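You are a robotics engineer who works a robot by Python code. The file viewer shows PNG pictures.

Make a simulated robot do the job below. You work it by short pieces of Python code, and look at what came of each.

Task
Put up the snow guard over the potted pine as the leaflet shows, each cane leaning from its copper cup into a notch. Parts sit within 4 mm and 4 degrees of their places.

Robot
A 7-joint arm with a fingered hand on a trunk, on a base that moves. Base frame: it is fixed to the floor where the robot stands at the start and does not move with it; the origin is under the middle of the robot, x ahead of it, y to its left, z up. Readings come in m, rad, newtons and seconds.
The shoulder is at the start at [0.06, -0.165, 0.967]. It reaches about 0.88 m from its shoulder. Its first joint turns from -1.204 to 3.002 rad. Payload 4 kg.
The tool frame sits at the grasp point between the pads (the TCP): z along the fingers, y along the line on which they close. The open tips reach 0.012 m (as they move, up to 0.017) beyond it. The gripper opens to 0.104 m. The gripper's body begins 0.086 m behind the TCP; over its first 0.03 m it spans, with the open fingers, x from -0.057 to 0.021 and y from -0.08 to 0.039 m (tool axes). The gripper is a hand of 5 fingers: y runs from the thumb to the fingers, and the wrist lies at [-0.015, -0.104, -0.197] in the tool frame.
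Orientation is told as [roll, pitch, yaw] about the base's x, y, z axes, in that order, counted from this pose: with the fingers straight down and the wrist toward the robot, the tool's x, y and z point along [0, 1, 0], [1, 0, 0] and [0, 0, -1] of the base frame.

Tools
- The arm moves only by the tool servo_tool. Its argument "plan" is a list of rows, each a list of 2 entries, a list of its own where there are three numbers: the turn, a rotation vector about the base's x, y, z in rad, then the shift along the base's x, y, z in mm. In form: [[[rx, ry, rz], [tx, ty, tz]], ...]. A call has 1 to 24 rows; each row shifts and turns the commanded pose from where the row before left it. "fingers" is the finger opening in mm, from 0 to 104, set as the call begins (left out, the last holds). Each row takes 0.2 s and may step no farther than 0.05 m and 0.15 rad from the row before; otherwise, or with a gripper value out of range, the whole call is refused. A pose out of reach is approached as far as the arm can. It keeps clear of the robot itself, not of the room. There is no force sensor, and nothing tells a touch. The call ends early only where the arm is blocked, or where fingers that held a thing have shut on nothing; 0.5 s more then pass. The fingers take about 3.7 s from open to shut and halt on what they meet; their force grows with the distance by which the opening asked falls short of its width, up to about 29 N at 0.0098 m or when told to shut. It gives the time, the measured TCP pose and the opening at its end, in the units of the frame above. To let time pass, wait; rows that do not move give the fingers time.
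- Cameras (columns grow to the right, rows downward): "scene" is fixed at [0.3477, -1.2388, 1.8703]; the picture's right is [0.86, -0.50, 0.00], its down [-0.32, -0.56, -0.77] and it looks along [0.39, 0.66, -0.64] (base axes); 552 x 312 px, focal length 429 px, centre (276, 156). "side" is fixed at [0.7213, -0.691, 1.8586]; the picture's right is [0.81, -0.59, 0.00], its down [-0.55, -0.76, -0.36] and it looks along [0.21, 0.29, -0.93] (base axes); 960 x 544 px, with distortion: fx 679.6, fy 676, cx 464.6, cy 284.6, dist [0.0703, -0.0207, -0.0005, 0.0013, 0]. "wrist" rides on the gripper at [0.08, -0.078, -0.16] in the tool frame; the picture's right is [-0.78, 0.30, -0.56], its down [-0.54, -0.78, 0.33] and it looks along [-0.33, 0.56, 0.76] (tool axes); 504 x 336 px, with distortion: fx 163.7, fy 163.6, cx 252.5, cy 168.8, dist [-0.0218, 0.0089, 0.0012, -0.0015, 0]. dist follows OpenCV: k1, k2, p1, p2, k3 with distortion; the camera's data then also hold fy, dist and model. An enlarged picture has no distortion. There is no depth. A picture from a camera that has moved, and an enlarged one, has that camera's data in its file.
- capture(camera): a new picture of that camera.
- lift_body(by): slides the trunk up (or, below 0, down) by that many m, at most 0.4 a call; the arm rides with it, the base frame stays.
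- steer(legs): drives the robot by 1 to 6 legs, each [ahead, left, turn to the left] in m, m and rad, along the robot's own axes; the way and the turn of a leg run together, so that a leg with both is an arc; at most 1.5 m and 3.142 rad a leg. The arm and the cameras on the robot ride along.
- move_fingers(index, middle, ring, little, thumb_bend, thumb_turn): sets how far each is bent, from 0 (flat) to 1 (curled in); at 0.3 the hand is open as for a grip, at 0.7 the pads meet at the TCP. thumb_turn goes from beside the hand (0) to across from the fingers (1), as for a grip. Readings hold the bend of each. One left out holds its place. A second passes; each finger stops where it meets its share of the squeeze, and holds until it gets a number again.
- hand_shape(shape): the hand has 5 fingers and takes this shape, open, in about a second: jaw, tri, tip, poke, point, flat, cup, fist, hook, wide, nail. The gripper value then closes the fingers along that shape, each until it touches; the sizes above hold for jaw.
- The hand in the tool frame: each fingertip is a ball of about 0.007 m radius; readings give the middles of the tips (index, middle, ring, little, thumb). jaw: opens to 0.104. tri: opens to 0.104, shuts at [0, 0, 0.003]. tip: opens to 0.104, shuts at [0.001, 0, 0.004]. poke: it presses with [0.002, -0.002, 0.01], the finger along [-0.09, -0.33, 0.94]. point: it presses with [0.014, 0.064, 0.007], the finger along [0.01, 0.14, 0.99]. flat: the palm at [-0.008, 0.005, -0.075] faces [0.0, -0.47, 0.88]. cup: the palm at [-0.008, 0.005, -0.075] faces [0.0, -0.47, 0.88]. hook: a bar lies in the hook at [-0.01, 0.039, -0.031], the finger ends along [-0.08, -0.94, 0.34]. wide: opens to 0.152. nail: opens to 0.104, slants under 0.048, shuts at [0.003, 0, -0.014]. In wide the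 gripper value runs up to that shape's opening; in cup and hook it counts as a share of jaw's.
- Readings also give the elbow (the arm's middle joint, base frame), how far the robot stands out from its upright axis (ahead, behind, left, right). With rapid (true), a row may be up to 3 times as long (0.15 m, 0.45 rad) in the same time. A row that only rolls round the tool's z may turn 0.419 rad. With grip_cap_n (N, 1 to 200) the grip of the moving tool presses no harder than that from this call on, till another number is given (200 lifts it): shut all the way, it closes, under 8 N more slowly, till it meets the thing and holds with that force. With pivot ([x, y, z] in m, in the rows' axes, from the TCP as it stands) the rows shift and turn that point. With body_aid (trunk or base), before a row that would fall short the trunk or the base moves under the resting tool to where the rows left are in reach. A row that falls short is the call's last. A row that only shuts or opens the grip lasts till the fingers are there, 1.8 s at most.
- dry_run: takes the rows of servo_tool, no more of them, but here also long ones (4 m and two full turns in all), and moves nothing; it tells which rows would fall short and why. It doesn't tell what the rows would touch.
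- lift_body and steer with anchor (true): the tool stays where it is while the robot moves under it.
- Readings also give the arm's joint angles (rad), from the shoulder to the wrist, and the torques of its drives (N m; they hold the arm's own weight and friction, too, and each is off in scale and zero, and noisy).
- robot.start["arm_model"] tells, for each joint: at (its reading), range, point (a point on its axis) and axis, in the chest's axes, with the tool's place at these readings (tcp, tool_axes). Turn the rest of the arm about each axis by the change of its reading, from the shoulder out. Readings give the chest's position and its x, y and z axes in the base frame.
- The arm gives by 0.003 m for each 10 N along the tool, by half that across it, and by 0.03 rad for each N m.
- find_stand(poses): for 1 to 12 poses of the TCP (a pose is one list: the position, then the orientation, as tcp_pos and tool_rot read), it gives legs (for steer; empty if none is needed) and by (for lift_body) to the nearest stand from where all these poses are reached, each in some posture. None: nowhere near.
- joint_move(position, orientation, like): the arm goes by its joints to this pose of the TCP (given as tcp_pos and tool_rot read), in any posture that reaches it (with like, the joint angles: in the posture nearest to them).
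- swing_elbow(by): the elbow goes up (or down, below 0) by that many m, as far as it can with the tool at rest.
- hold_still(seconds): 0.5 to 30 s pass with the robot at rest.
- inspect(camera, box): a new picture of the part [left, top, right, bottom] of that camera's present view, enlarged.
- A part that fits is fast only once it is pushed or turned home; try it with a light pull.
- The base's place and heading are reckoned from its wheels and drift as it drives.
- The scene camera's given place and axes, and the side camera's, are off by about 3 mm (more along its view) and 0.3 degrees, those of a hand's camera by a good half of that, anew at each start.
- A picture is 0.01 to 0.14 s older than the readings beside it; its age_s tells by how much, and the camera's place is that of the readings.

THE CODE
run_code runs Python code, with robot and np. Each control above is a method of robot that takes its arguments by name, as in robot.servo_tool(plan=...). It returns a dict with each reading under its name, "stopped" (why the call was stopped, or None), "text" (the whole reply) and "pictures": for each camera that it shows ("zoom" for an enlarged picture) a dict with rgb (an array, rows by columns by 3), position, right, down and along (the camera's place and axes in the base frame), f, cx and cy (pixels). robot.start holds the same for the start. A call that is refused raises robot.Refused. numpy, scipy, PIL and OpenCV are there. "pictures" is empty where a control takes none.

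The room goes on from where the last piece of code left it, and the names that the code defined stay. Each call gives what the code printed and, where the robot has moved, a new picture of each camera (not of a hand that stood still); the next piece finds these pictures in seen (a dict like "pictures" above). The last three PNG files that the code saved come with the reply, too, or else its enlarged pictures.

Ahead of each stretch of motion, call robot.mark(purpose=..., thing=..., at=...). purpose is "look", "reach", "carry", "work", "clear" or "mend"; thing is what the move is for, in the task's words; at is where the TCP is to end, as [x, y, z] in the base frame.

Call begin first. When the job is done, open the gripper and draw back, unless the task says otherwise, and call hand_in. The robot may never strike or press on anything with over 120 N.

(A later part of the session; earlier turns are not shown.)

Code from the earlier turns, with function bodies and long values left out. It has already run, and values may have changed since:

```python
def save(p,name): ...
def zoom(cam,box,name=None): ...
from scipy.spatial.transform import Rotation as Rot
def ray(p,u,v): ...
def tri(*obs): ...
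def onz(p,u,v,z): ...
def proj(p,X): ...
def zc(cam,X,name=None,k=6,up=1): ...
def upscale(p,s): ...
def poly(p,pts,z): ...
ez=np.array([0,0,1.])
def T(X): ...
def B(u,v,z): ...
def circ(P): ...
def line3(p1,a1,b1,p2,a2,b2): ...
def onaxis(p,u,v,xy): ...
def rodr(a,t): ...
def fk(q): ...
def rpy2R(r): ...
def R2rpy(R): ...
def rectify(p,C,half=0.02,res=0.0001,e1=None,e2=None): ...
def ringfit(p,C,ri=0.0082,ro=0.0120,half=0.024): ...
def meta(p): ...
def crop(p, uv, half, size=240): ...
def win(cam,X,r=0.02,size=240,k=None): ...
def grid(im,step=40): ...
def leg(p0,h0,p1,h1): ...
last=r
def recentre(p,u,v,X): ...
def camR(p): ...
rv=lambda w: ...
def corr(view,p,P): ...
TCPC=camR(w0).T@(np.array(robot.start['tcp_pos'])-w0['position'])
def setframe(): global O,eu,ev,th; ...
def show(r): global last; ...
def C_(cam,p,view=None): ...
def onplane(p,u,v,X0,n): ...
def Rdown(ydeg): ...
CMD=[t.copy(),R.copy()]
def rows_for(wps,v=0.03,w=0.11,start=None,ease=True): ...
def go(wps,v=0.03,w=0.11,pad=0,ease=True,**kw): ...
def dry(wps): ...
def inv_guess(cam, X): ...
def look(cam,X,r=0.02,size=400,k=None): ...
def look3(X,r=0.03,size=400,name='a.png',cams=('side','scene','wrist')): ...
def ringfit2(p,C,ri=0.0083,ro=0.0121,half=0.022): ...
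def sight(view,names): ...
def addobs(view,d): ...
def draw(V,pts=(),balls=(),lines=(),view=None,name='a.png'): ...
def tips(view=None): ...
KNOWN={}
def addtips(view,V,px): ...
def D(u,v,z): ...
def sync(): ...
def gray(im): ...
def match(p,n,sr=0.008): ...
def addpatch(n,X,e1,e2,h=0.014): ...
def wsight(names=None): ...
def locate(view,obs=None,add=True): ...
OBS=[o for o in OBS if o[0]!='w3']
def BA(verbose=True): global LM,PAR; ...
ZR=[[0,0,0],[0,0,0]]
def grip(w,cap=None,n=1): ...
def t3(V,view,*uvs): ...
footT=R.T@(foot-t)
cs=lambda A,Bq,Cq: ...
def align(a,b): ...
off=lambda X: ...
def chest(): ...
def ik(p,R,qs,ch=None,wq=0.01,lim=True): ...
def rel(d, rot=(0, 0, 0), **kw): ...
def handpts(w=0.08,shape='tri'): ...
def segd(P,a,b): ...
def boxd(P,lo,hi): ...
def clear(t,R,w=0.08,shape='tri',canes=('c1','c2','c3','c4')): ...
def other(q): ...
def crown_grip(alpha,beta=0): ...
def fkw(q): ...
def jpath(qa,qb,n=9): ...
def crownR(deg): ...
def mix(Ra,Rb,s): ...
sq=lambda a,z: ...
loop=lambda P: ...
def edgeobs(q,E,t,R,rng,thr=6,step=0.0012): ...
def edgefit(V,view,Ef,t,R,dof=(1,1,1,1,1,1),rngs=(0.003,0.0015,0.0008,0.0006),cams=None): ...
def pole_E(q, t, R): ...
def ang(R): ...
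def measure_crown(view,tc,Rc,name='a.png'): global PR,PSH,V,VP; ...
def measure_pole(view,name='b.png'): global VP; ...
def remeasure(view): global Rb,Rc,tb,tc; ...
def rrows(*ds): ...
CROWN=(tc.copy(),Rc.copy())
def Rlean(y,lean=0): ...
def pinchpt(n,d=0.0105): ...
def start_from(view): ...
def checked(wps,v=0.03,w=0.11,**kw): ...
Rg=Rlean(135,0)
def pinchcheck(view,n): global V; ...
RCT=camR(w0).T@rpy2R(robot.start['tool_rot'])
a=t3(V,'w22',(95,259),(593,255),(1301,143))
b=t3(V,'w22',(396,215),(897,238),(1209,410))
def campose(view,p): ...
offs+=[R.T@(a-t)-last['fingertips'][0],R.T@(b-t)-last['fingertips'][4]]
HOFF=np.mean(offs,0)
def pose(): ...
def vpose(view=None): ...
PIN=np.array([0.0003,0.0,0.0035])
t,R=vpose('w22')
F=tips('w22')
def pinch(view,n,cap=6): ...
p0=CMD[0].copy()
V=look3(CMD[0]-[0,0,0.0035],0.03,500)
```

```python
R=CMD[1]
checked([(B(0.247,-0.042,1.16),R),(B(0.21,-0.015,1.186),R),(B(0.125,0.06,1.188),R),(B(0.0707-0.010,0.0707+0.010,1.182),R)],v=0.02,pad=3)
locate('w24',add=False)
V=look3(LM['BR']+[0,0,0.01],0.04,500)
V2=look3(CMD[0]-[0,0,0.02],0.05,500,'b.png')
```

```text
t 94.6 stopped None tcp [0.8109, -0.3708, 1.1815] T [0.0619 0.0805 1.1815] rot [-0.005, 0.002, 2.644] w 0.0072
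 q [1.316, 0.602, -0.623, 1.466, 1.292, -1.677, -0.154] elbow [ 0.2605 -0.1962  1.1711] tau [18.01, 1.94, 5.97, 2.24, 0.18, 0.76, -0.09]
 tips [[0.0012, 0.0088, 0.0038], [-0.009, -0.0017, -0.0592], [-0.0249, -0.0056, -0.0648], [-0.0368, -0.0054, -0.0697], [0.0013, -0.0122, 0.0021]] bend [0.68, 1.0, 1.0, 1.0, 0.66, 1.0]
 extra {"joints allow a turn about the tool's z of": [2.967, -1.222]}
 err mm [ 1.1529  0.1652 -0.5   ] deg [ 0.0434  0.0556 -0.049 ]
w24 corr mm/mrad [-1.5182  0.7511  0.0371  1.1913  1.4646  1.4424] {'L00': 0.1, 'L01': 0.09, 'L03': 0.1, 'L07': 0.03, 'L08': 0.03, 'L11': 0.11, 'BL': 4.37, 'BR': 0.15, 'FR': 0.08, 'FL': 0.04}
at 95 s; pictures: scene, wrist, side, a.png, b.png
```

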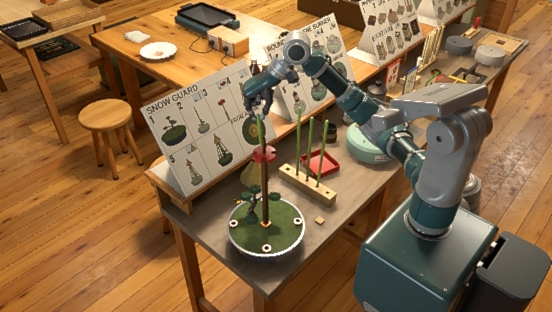

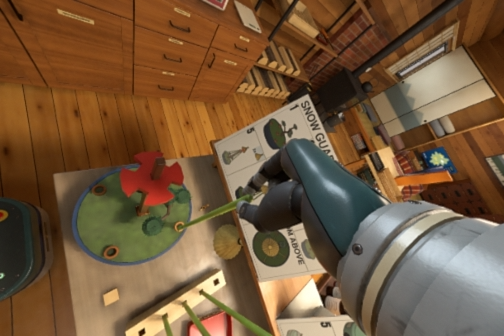

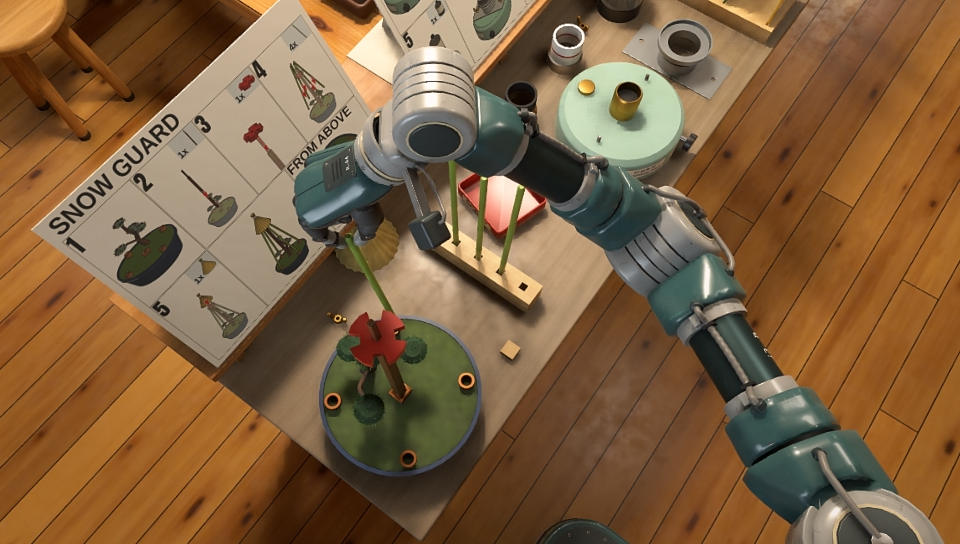

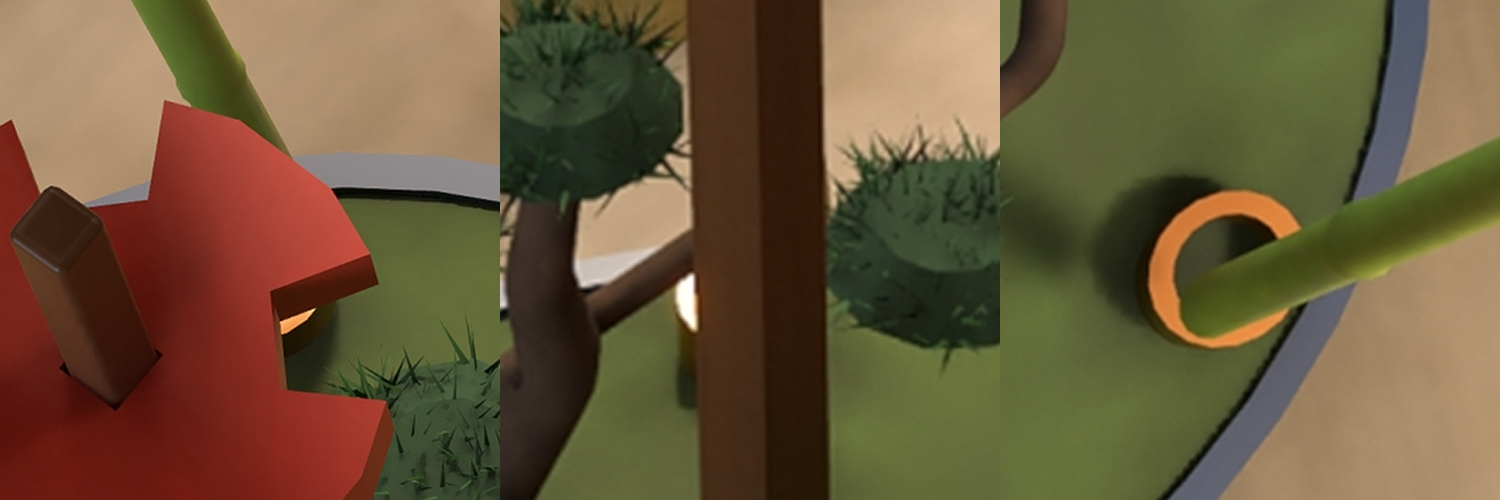

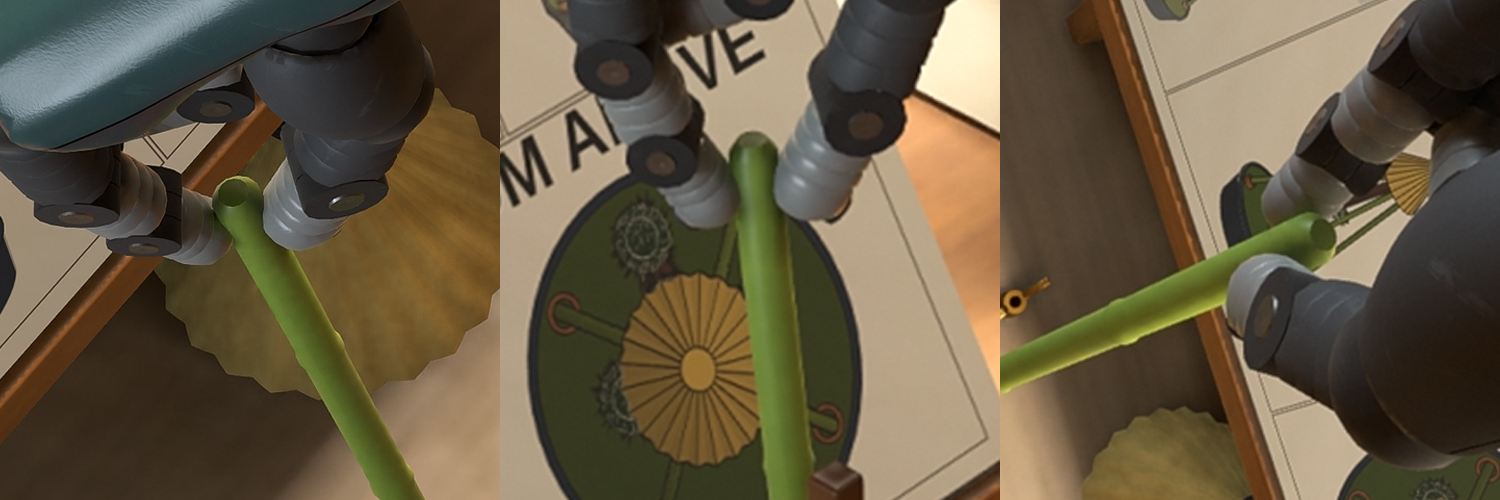

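```python
LC=0.321
def foot_from(p,uv,top,L=LC-0.004):
    o,d=ray(p,*uv);b=(top-o)@d;s=b+np.sqrt(L*L-((top-o)@(top-o)-b*b));X=o+d*s;return top+(X-top)*LC/L
top=t3(V2,'w24',(234,192),(752,144),(1321,235))
foot=foot_from(C_('wrist',V['wrist'],'w24'),(208,303),top);print(T(foot))
def cane_E(q,t,R):
    d=R.T@(q['position']-t);s=np.cross(d,ez);s/=np.linalg.norm(s)
    return [(k*s*0.0046+[0,0,-z0],k*s*0.0046+[0,0,-z0-0.03]) for k in(1,-1) for z0 in np.arange(0.015,0.29,0.03)]
def measure_cane(view,top,foot,cams=('side','scene','wrist'),name='c.png',rngs=(0.003,0.002,0.001)):
    Vc={c:look(c,(top+foot)/2 if c!='wrist' else top*0.72+foot*0.28,0.14 if c=='scene' else 0.10,600) for c in cams}
    t,R=edgefit(Vc,view,cane_E,top,align(ez,top-foot),dof=(1,1,0,1,1,0),rngs=rngs);f=t-R[:,2]*LC
    draw(Vc,[t,f],lines=[(t,f)],view=view,name=name);print(' cane top',T(t),'foot',T(f));return t,f
top,foot=measure_cane('w24',top,foot)
```

```text
[0.0616 0.0804 1.1878] res [0.2561 0.4301 0.511 ]
[0.0744 0.0624 0.8676]
  fit {'side': (353, 411, 0.09), 'scene': (42, 190, 0.54), 'wrist': (160, 464, 0.36)}
 cane top [0.0611 0.0805 1.1878] foot [0.0747 0.0606 0.8677]
at 95 s; pictures: c.png
```

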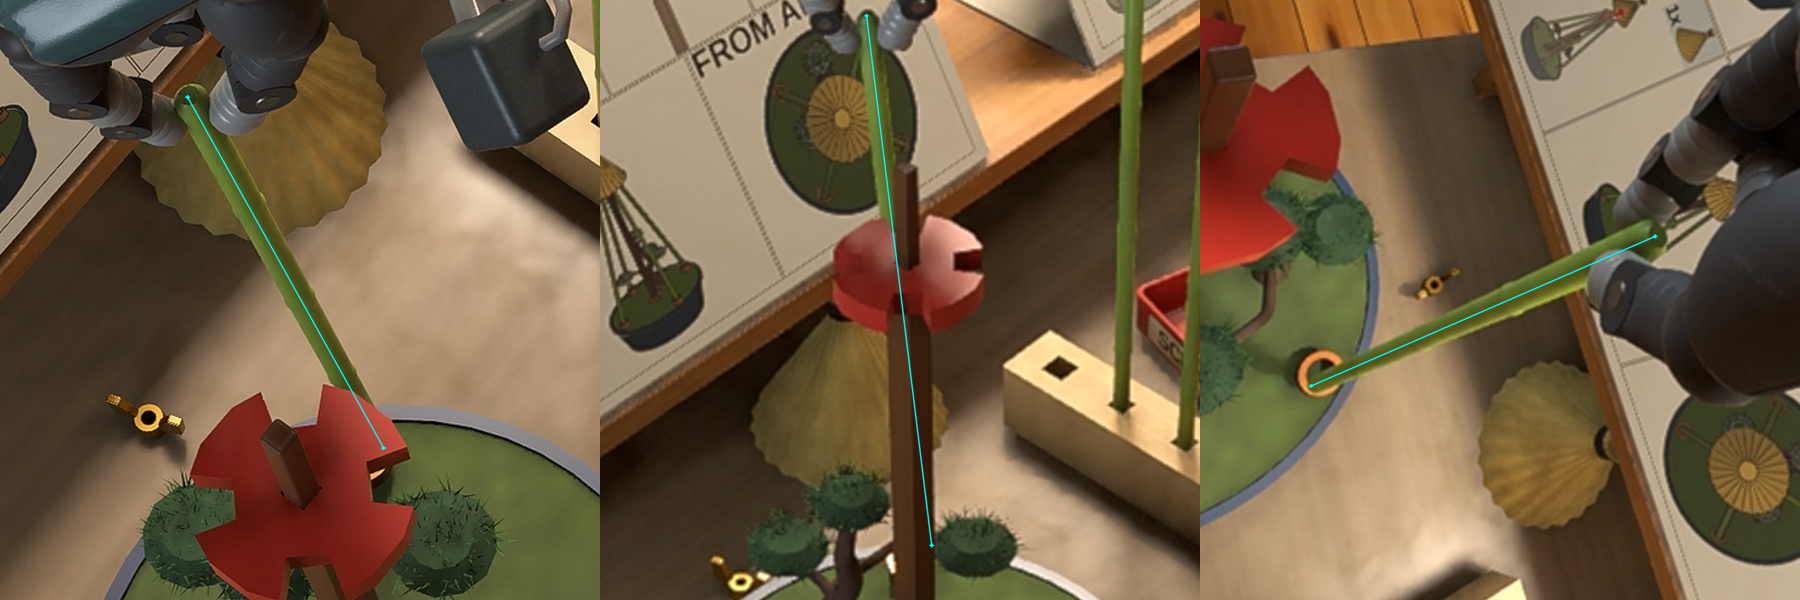

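```python
def inhand(view,top,foot):
    global topT,footT
    t,R=vpose(view);topT=R.T@(top-t);footT=R.T@(foot-t);print(' in hand',topT*1000,footT*1000)
def cane_pose(foot,axis,Rnom):
    R=align(Rnom@(topT-footT),axis)@Rnom;return np.array(foot)-R@footT,R
foot=B(0.0745,0.0617,0.8677);inhand('w24',top,foot)
start_from('w24')
go([cane_pose(LM['BR']+[0,0,0.004],ez,Rg)],v=0.007,w=0.03,pad=2)
locate('w25',add=False)
t,R=vpose('w25');top,foot=measure_cane('w25',t+R@topT,t+R@footT,cams=('side','wrist'))
V=look3(LM['BR'],0.025,500,cams=('wrist',));draw(V,[foot,foot+(top-foot)/LC*0.004],view='w25');
```

```text
in hand [-0.3966 -0.0795 -6.1201] [  4.8759 -21.9075 314.0661]
t 96.1 stopped None tcp [0.8245, -0.3774, 1.1705] T [0.073  0.0704 1.1705] rot [-0.009, -0.069, 2.635] w 0.0075
 q [1.223, 0.668, -0.569, 1.569, 1.309, -1.609, -0.145] elbow [ 0.2784 -0.2198  1.1488] tau [18.31, 1.74, 5.89, 1.91, 0.14, 0.73, -0.14]
 tips [[0.0002, 0.008, 0.0043], [-0.009, -0.0017, -0.0592], [-0.0244, -0.0049, -0.0655], [-0.0368, -0.0054, -0.0697], [0.0013, -0.0122, 0.0021]] bend [0.68, 1.0, 1.0, 1.0, 0.66, 1.0]
 extra {"joints allow a turn about the tool's z of": [3.142, -1.396]}
 err mm [ 2.9128  0.3712 -0.5055] deg [-0.3479  0.253  -0.3899]
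w25 corr mm/mrad [-0.9242 -1.1973  0.6722 -0.8999  0.4666  1.7609] {'L00': 0.1, 'L01': 0.02, 'L03': 0.06, 'L07': 0.07, 'L08': 0.06, 'L11': 0.14, 'BL': 2.21, 'BR': 0.26, 'FR': 0.02, 'FL': 0.18}
  fit {'side': (356, 412, 0.16), 'wrist': (206, 447, 0.28)}
 cane top [0.0712 0.0691 1.1763] foot [0.068  0.0767 0.8554]
at 96 s; pictures: scene, wrist, side, c.png, a.png
```

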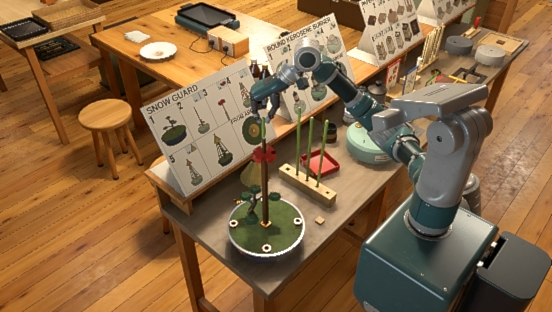

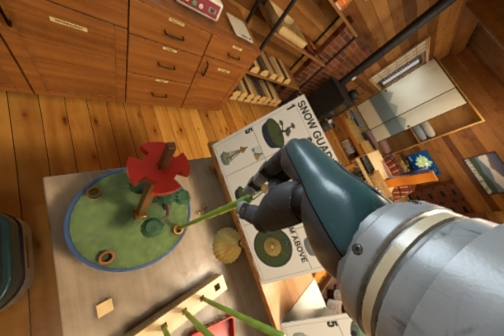

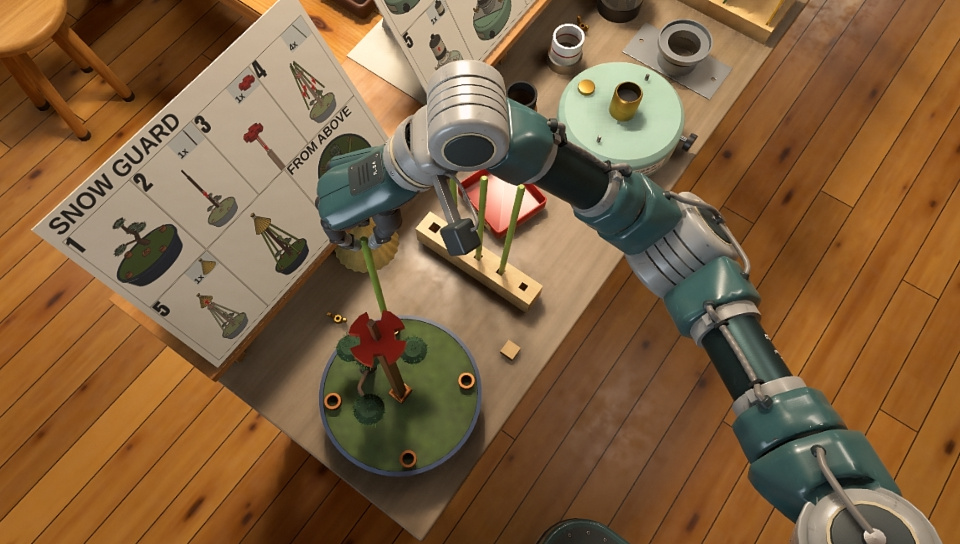

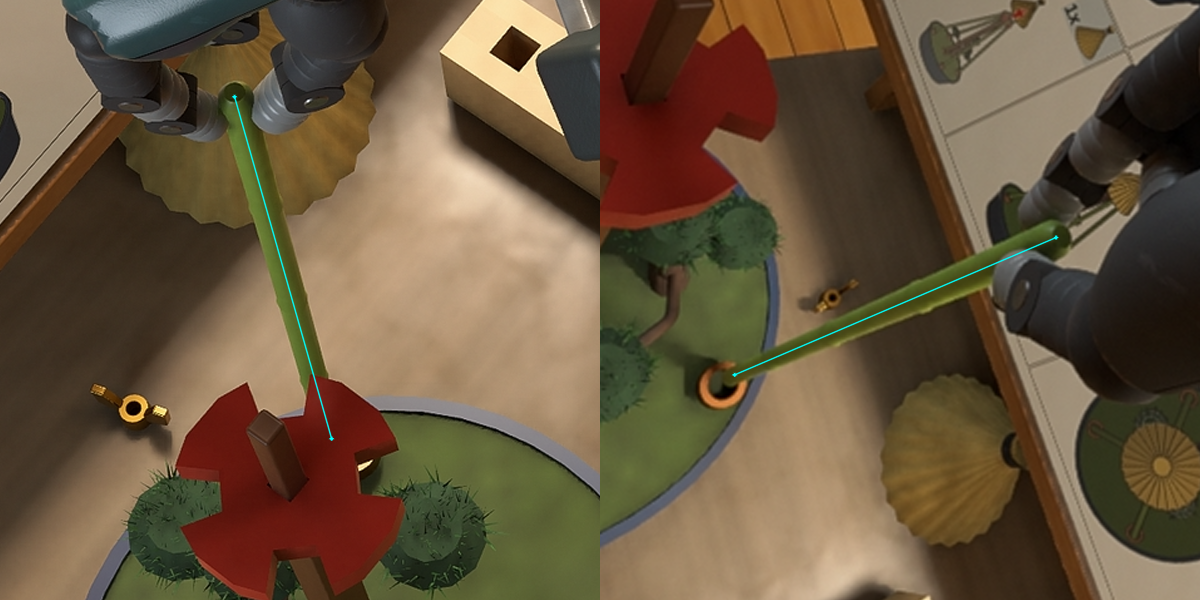

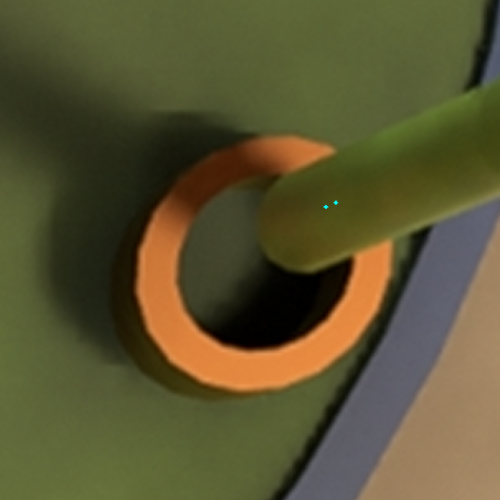

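```python
foot=foot_from(C_('wrist',V['wrist'],'w25'),(310,219),top);print(T(foot))
d=T(LM['BR'])-T(foot);d*=1000
show(robot.servo_tool(plan=rrows((d[0]*.35,d[1]*.35,0),(d[0]*.4,d[1]*.4,-0.5),(d[0]*.25,d[1]*.25,-1.5),(0,0,-3),(0,0,-3.5),(0,0,-2.5))))
locate('w26',add=False)
inhand('w26',*[vpose('w26')[0]+vpose('w26')[1]@x for x in (topT,footT)])
t,R=vpose('w26');top,foot=measure_cane('w26',t+R@topT,LM['BR']-[0,0,0.008],cams=('side','wrist'))
V=look3(LM['BR'],0.025,500,cams=('wrist',));draw(V,[foot,foot+(top-foot)/LC*0.004],view='w26');
```

```text
[0.0686 0.074  0.8553]
t 97.7 stopped None tcp [0.826, -0.3798, 1.1603] T [0.0738 0.0676 1.1603] rot [-0.009, -0.069, 2.635] w 0.0076
 q [1.204, 0.693, -0.585, 1.592, 1.319, -1.581, -0.141] elbow [ 0.2854 -0.2214  1.1459] tau [17.38, 2.19, 6.07, 2.08, 0.14, 0.82, -0.14]
 tips [[0.0002, 0.008, 0.0043], [-0.009, -0.0017, -0.0592], [-0.0244, -0.0049, -0.0655], [-0.0368, -0.0054, -0.0697], [0.0013, -0.0122, 0.0021]] bend [0.68, 1.0, 1.0, 1.0, 0.66, 1.0]
 extra {"joints allow a turn about the tool's z of": [3.316, -1.571]}
w26 corr mm/mrad [-1.5832  1.0954 -0.3807  0.4028  0.438   2.0939] {'L00': 0.07, 'L01': 0.02, 'L03': 0.04, 'L04': 0.1, 'L07': 0.07, 'L08': 0.07, 'L11': 0.19, 'BL': 4.37, 'BR': 0.2, 'FR': 0.04, 'FL': 0.08}
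 in hand [-0.3966 -0.0795 -6.1201] [  4.8759 -21.9075 314.0661]
  fit {'side': (320, 365, 0.14), 'wrist': (191, 456, 0.35)}
 cane top [0.0723 0.0665 1.1665] foot [0.0697 0.0682 0.8455]
at 98 s; pictures: scene, wrist, side, c.png, a.png
```

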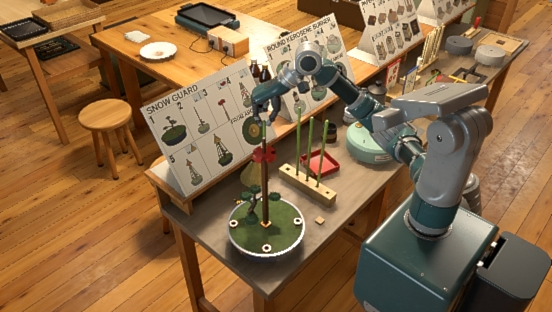

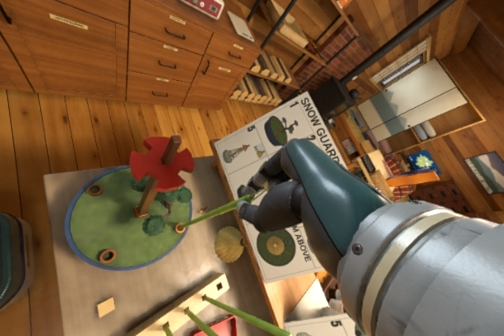

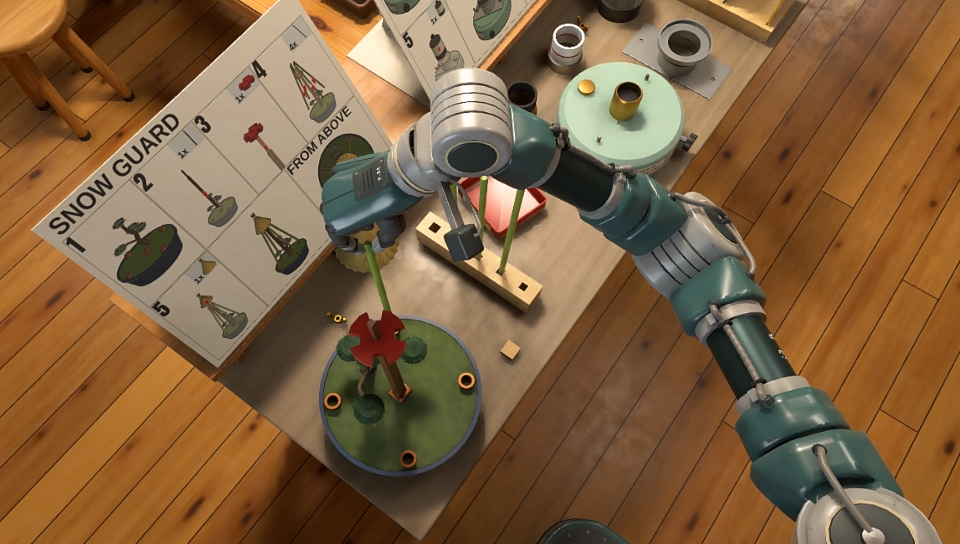

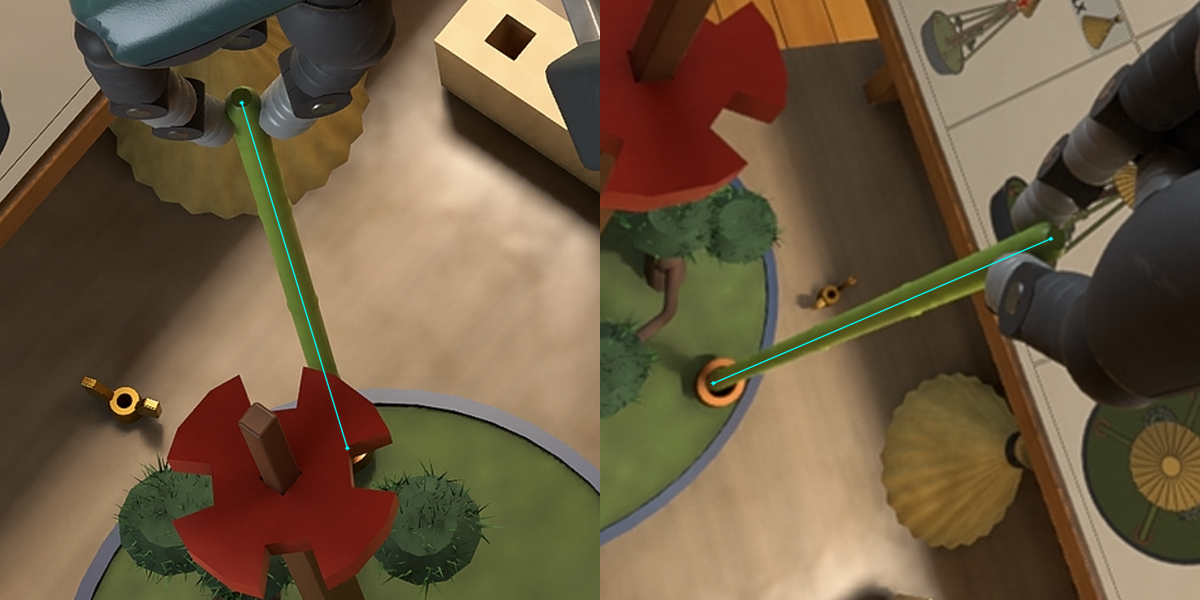

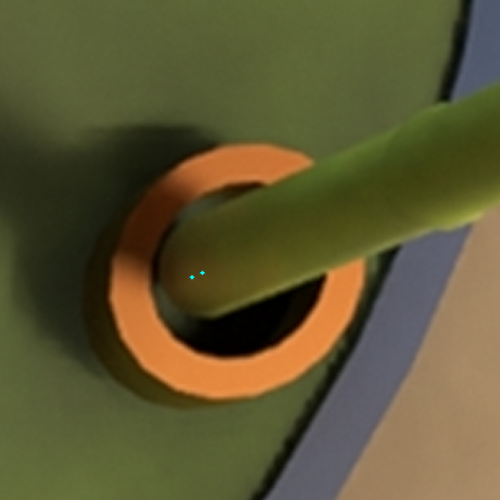

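```python
AZ={'BR':45,'BL':135,'FL':225,'FR':315}
def notch(n,r):
    tc,Rc=CROWN;ds=[Rc@rv([0,0,np.radians(a)])@[1,0,0] for a in (45,135,225,315)]
    e=D(np.cos(np.radians(AZ[n])),np.sin(np.radians(AZ[n])),0);return tc+max(ds,key=lambda d:d@e)*r,e
def lean_path(n,view,top,foot,share=1.0,r=0.0265,zf=0.8432):
    t,R=vpose(view);N,e=notch(n,r);f1=LM[n]*[1,1,0]+e*0.0015+[0,0,zf]
    a0=(top-foot)/LC;a1=(N-f1)/np.linalg.norm(N-f1);Lp=LC-0.009;pT=R.T@(foot+a0*Lp-t);w=Rot.from_matrix(align(a0,a1)).as_rotvec()
    tang=np.cross(ez,e);wh=w-tang*(w@tang)*(1-share);wps=[]
    for s in (0.25,0.5,0.75,1):
        f=foot+(f1-foot)*min(1,2*s);Rs=rv(wh*s)@R;wps.append((f+rv(w*s)@a0*Lp-Rs@pT,Rs))
    return wps
foot=B(0.0693,0.0692,0.8455)
start_from('w26');checked(lean_path('BR','w26',top,foot),v=0.009,w=0.04)
def topcheck(view,n):
    global V,V2
    locate(view,add=False)
    V=look3(notch(n,0.02)[0]+[0,0,0.008],0.04,500);V2=look3(LM[n],0.025,400,'b.png')
topcheck('w27','BR')
```

```text
t 100.3 stopped None tcp [0.7869, -0.4448, 1.1488] T [0.018  0.0163 1.1488] rot [-0.269, -0.057, 2.651] w 0.0076
 q [1.173, 0.695, -0.688, 1.977, 1.087, -1.604, 0.072] elbow [ 0.2869 -0.2258  1.1386] tau [15.49, 2.23, 6.39, 1.06, -0.34, 0.74, -0.09]
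 tips [[0.0002, 0.008, 0.0043], [-0.009, -0.0017, -0.0592], [-0.0244, -0.0049, -0.0655], [-0.0368, -0.0054, -0.0697], [0.0013, -0.0122, 0.0021]] bend [0.68, 1.0, 1.0, 1.0, 0.66, 1.0]
 extra {"joints allow a turn about the tool's z of": [2.967, -3.142]}
 err mm [1.8505 0.6466 0.7197] deg [ 0.2186 -0.129  -0.0142]
w27 corr mm/mrad [-1.2714 -0.2888  0.5877  0.7437  0.3097  0.5421] {'L00': 0.04, 'L03': 0.04, 'L07': 0.09, 'L08': 0.06, 'L11': 0.16, 'BL': 0.06, 'BR': 0.28, 'FR': 0.15, 'FL': 0.06}
at 100 s; pictures: scene, wrist, side, a.png, b.png
```

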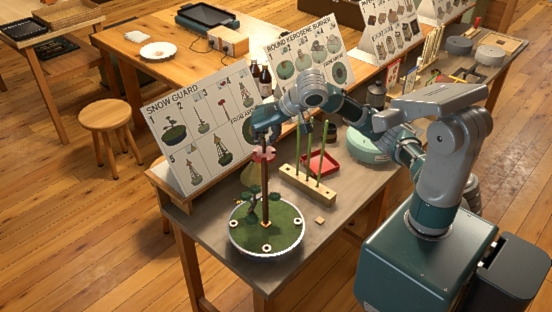

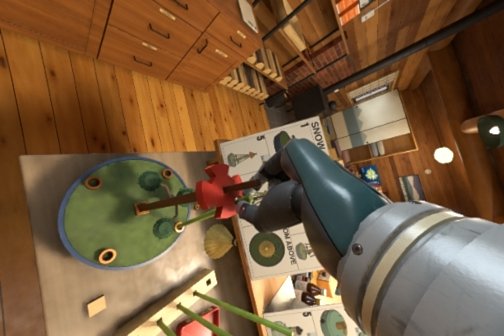

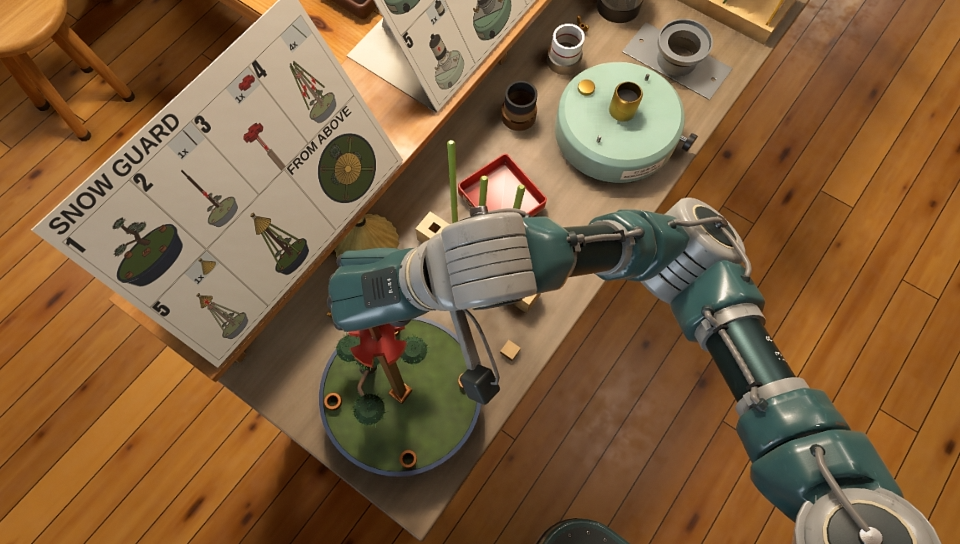

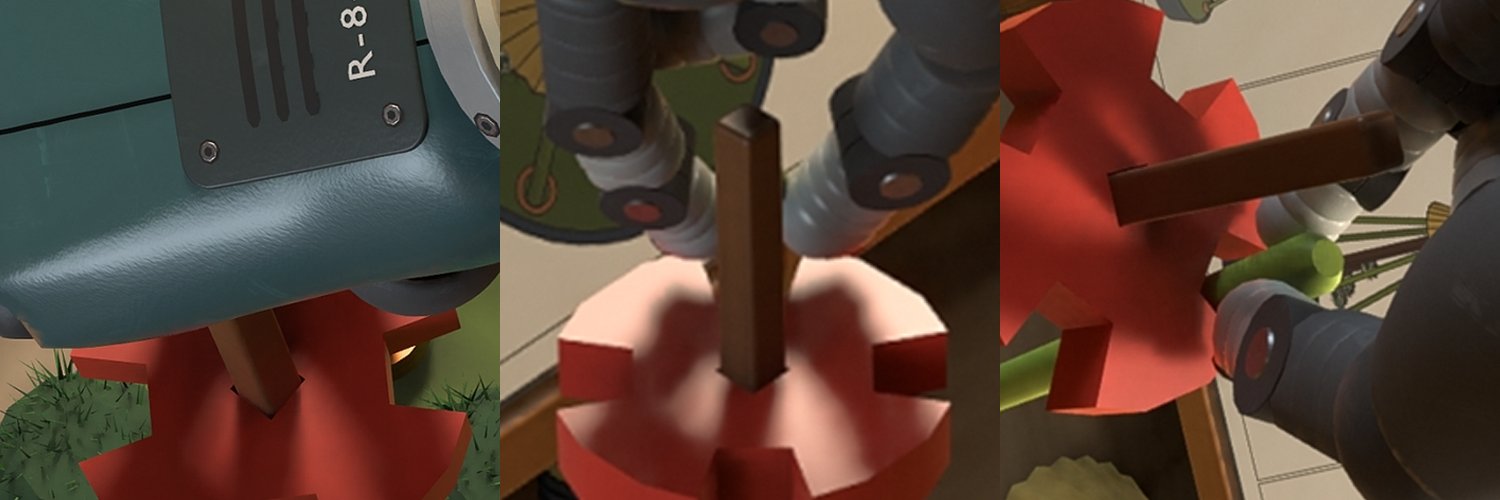

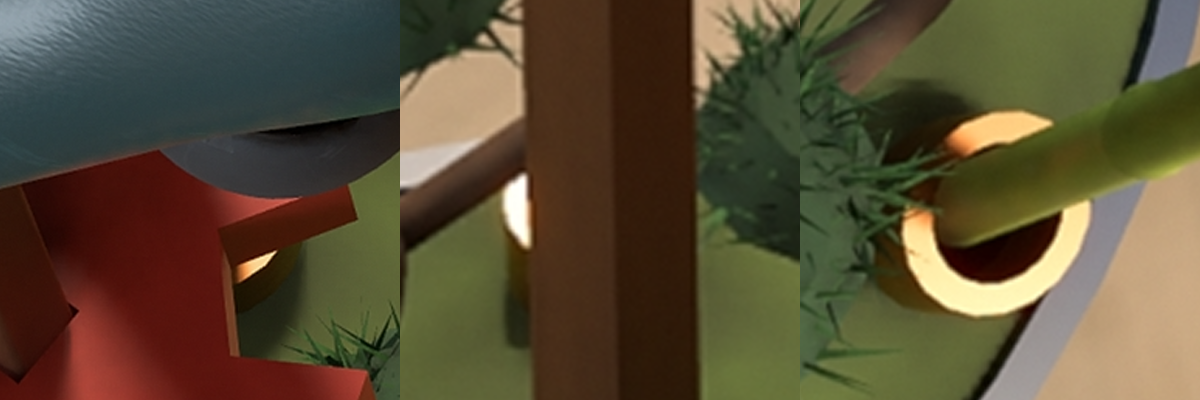

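```python
print('foot',T(onz(C_('wrist',V2['wrist'],'w27'),170,208,0.847)))
def release_to(n,view,nxt):
    start_from(view);e=notch(n,0.02)[1];p0=CMD[0].copy()
    robot.mark(purpose='clear',thing='cane',at=(p0+e*0.03+[0,0,0.03]).tolist())
    wps=[(p0+e*0.008+[0,0,0.014],CMD[1]),(p0+e*0.03+[0,0,0.03],CMD[1])]+nxt
    show(robot.servo_tool(plan=[ZR]*4+rows_for(wps,v=0.02)[0],fingers=22));CMD[0],CMD[1]=wps[-1]
release_to('BR','w27',[])
Rg=Rlean(135,30);tg=pinchpt('c3')-Rg@PIN
robot.mark(purpose='reach',thing='cane',at=tg.tolist())
checked([(B(0.15,0.03,1.175),mix(CMD[1],Rg,0.5)),(tg+D(-0.018,0.004,0.05),Rg),(tg+[0,0,0.026],Rg)],v=0.03,pad=1)
pinchcheck('w28','c3')
N,e=notch('BR',0.024);f=LM['BR']*[1,1,0]+[0,0,0.842];top,foot=measure_cane('w28',f+(N-f)/np.linalg.norm(N-f)*LC,f,cams=('wrist',))
V2=look3(CROWN[0],0.05,500,'b.png')
```

```text
foot [0.0699 0.07   0.847 ]
t 103.4 stopped None tcp [0.8018, -0.4185, 1.1775] T [0.0397 0.0373 1.1775] rot [-0.269, -0.057, 2.651] w 0.0221
 q [1.243, 0.689, -0.663, 1.866, 1.138, -1.623, -0.014] elbow [ 0.2836 -0.2193  1.1548] tau [16.95, 1.54, 6.38, 0.77, -0.29, 0.72, -0.15]
 tips [[0.0005, 0.0186, 0.004], [-0.0084, -0.0037, -0.0472], [-0.025, -0.0069, -0.0546], [-0.0366, -0.0084, -0.0618], [0.0001, -0.0191, 0.0025]] bend [0.61, 0.93, 0.95, 0.96, 0.61, 1.0]
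 extra {"joints allow a turn about the tool's z of": [3.142, -2.967]}
t 106.1 stopped None tcp [1.0306, -0.4068, 1.121] T [ 0.2625 -0.0159  1.121 ] rot [-0.519, -0.003, 2.642] w 0.0221
 q [0.724, 1.377, -0.391, 2.009, 1.328, -1.173, -0.431] elbow [ 0.4043 -0.4189  1.1884] tau [9.14, 9.76, 7.71, -0.36, -0.08, 0.91, -0.14]
 tips [[0.0005, 0.0186, 0.004], [-0.0084, -0.0037, -0.0472], [-0.025, -0.0069, -0.0546], [-0.0366, -0.0084, -0.0618], [0.0001, -0.0191, 0.0025]] bend [0.61, 0.93, 0.95, 0.96, 0.61, 1.0]
 extra {"joints allow a turn about the tool's z of": [1.745, -2.967]}
 err mm [ 0.3362  0.0751 -2.5127] deg [-0.1489  0.2771  0.0144]
w28 corr mm/mrad [-3.3212  0.415   0.4099  1.2065 -0.0366  1.516 ] {'L00': 0.03, 'L01': 0.09, 'L02': 0.09, 'L03': 0.09, 'L04': 0.07, 'L05': 0.03, 'L07': 0.02, 'L08': 0.06, 'L09': 0.13, 'L10': 0.14, 'L12': 0.08, 'L13': 0.02, 'L14': 0.1, 'BL': 0.1, 'BR': 0.29, 'FR': 0.17}
cane from pinch (tool mm) [11.9406 -0.1215 21.1932]
  fit {'wrist': (371, 432, 0.06)}
 cane top [0.0168 0.0063 1.1525] foot [0.0784 0.0632 0.8427]
at 106 s; pictures: scene, wrist, side, a.png, c.png, b.png
```

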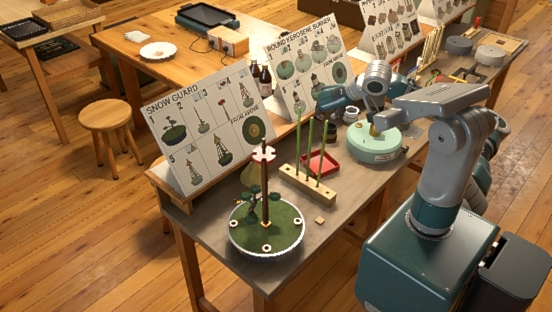

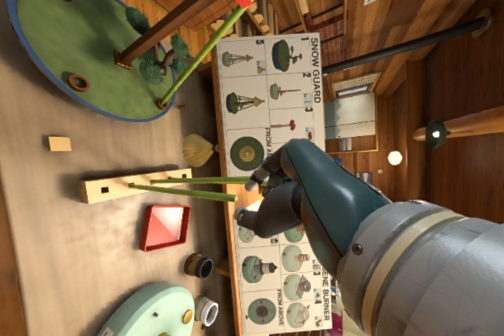

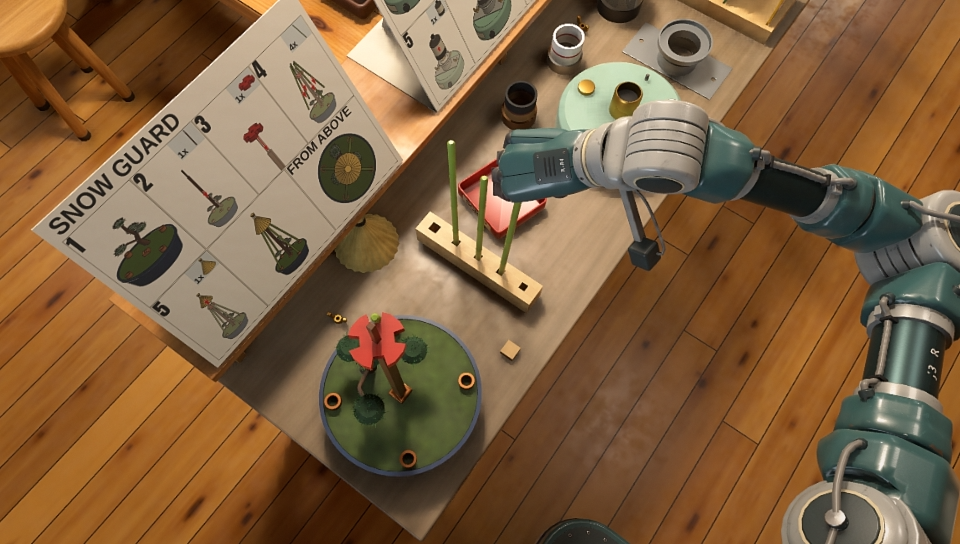

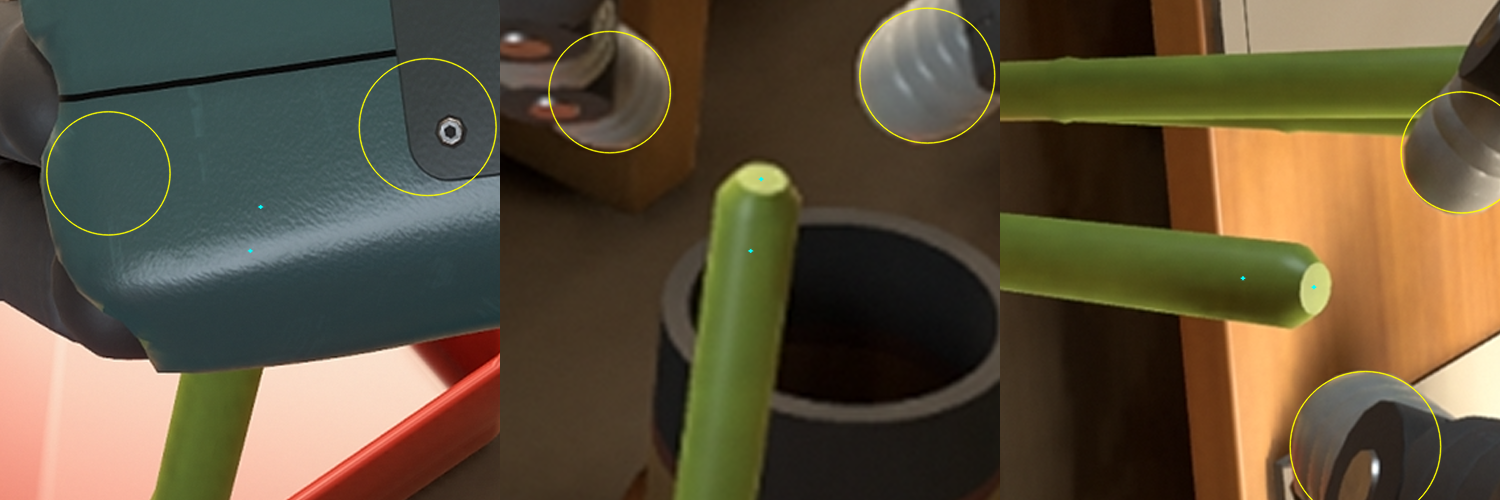

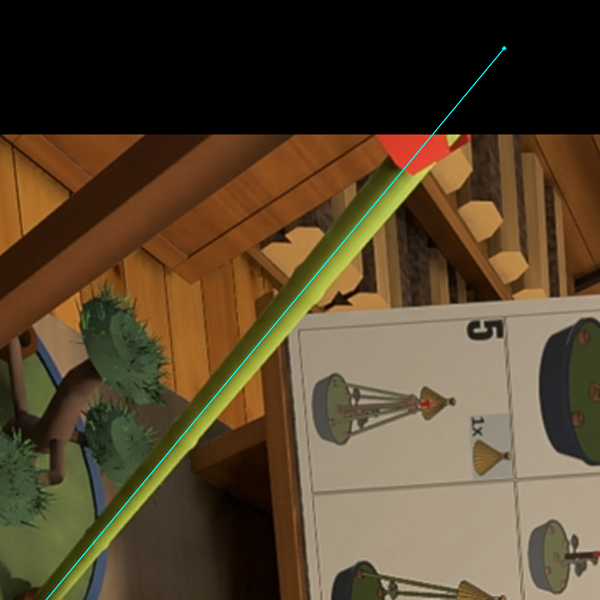

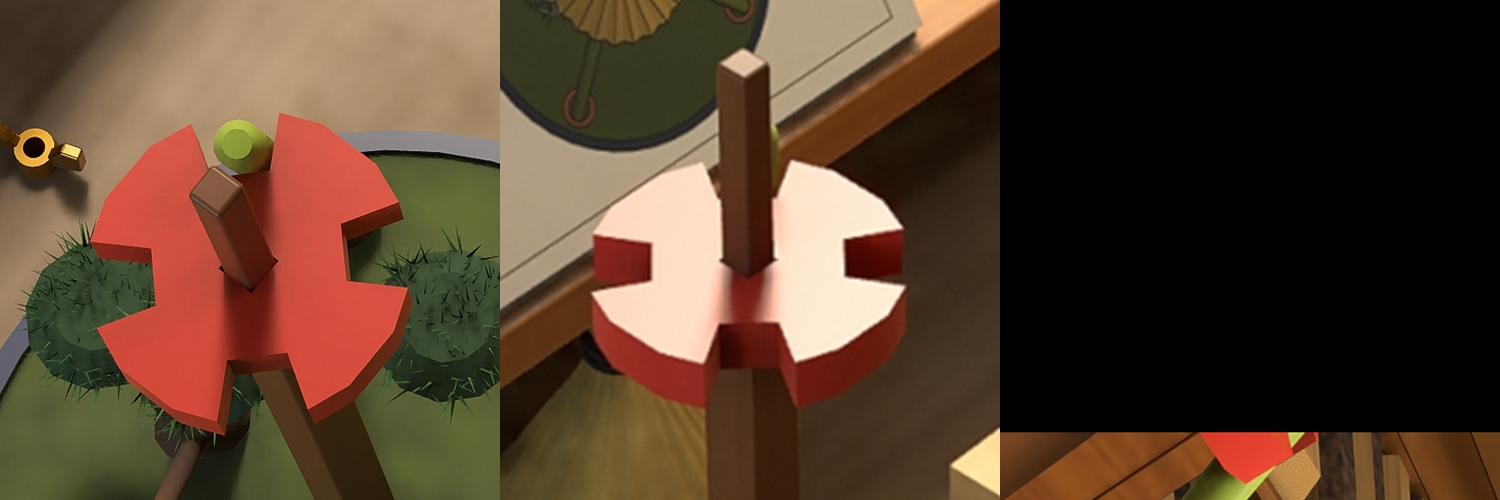

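```python
def take(n,v0,v1,v2):
    start_from(v0);go([(pinchpt(n)-Rg@PIN,Rg)],v=0.01,pad=1)
    locate(v1,add=False);t,R=vpose(v1);d=(R.T@(pinchpt(n)-t)-PIN)*1000;print('left to go',d)
    if np.linalg.norm(d)<3:pinch(v1,n)
    pinchcheck(v2,n)
take('c3','w28','w29','w30')
```

```text
t 107.8 stopped None tcp [1.031, -0.4078, 1.0973] T [ 0.2626 -0.017   1.0973] rot [-0.525, 0.006, 2.641] w 0.0221
 q [0.658, 1.4, -0.408, 2.026, 1.293, -1.1, -0.415] elbow [ 0.4081 -0.4298  1.1866] tau [9.43, 9.52, 7.76, 0.23, -0.28, 0.75, -0.08]
 tips [[0.0005, 0.0186, 0.004], [-0.0084, -0.0037, -0.0472], [-0.025, -0.0069, -0.0546], [-0.0366, -0.0084, -0.0618], [0.0001, -0.0191, 0.0025]] bend [0.61, 0.93, 0.95, 0.96, 0.61, 1.0]
 extra {"joints allow a turn about the tool's z of": [1.745, -3.142]}
 err mm [ 0.7362 -0.9249 -0.2127] deg [-0.0944 -0.3402 -0.043 ]
w29 corr mm/mrad [-1.8499 -0.4372  0.7394  0.6205  1.4017  1.459 ] {'L00': 0.05, 'L01': 0.04, 'L02': 0.07, 'L03': 0.05, 'L04': 0.07, 'L05': 0.11, 'L06': 0.15, 'L07': 0.03, 'L08': 0.08, 'L09': 0.07, 'L10': 0.1, 'L12': 0.1, 'L13': 0.1, 'L14': 0.07, 'BL': 0.16, 'BR': 0.34, 'FR': 0.13}
left to go [-0.4274 -0.3     0.737 ]
t 110.4 stopped None tcp [1.0312, -0.4056, 1.0968] T [ 0.2634 -0.0149  1.0968] rot [-0.525, 0.006, 2.641] w 0.0064
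 q [0.656, 1.4, -0.408, 2.023, 1.295, -1.096, -0.419] elbow [ 0.4081 -0.4298  1.1866] tau [9.4, 10.12, 7.79, 0.15, -0.19, 0.85, -0.13]
 tips [[0.001, 0.0073, 0.0039], [-0.0078, -0.0021, -0.0593], [-0.0249, -0.0044, -0.0643], [-0.0365, -0.0054, -0.0703], [-0.0005, -0.0125, 0.0035]] bend [0.69, 1.0, 1.0, 1.0, 0.66, 1.0]
 extra {"joints allow a turn about the tool's z of": [1.745, -3.142]}
w30 corr mm/mrad [-2.1662 -0.023  -0.1425  1.4805 -0.418   0.5665] {'L00': 0.07, 'L01': 0.06, 'L02': 0.1, 'L03': 0.05, 'L04': 0.02, 'L05': 0.1, 'L06': 0.18, 'L07': 0.07, 'L08': 0.08, 'L09': 0.05, 'L10': 0.07, 'L12': 0.12, 'L13': 0.05, 'L14': 0.08, 'BL': 0.1, 'BR': 0.36, 'FR': 0.17}
cane from pinch (tool mm) [ 0.5457  0.0354 -0.4253]
at 110 s; pictures: scene, wrist, side, a.png
```

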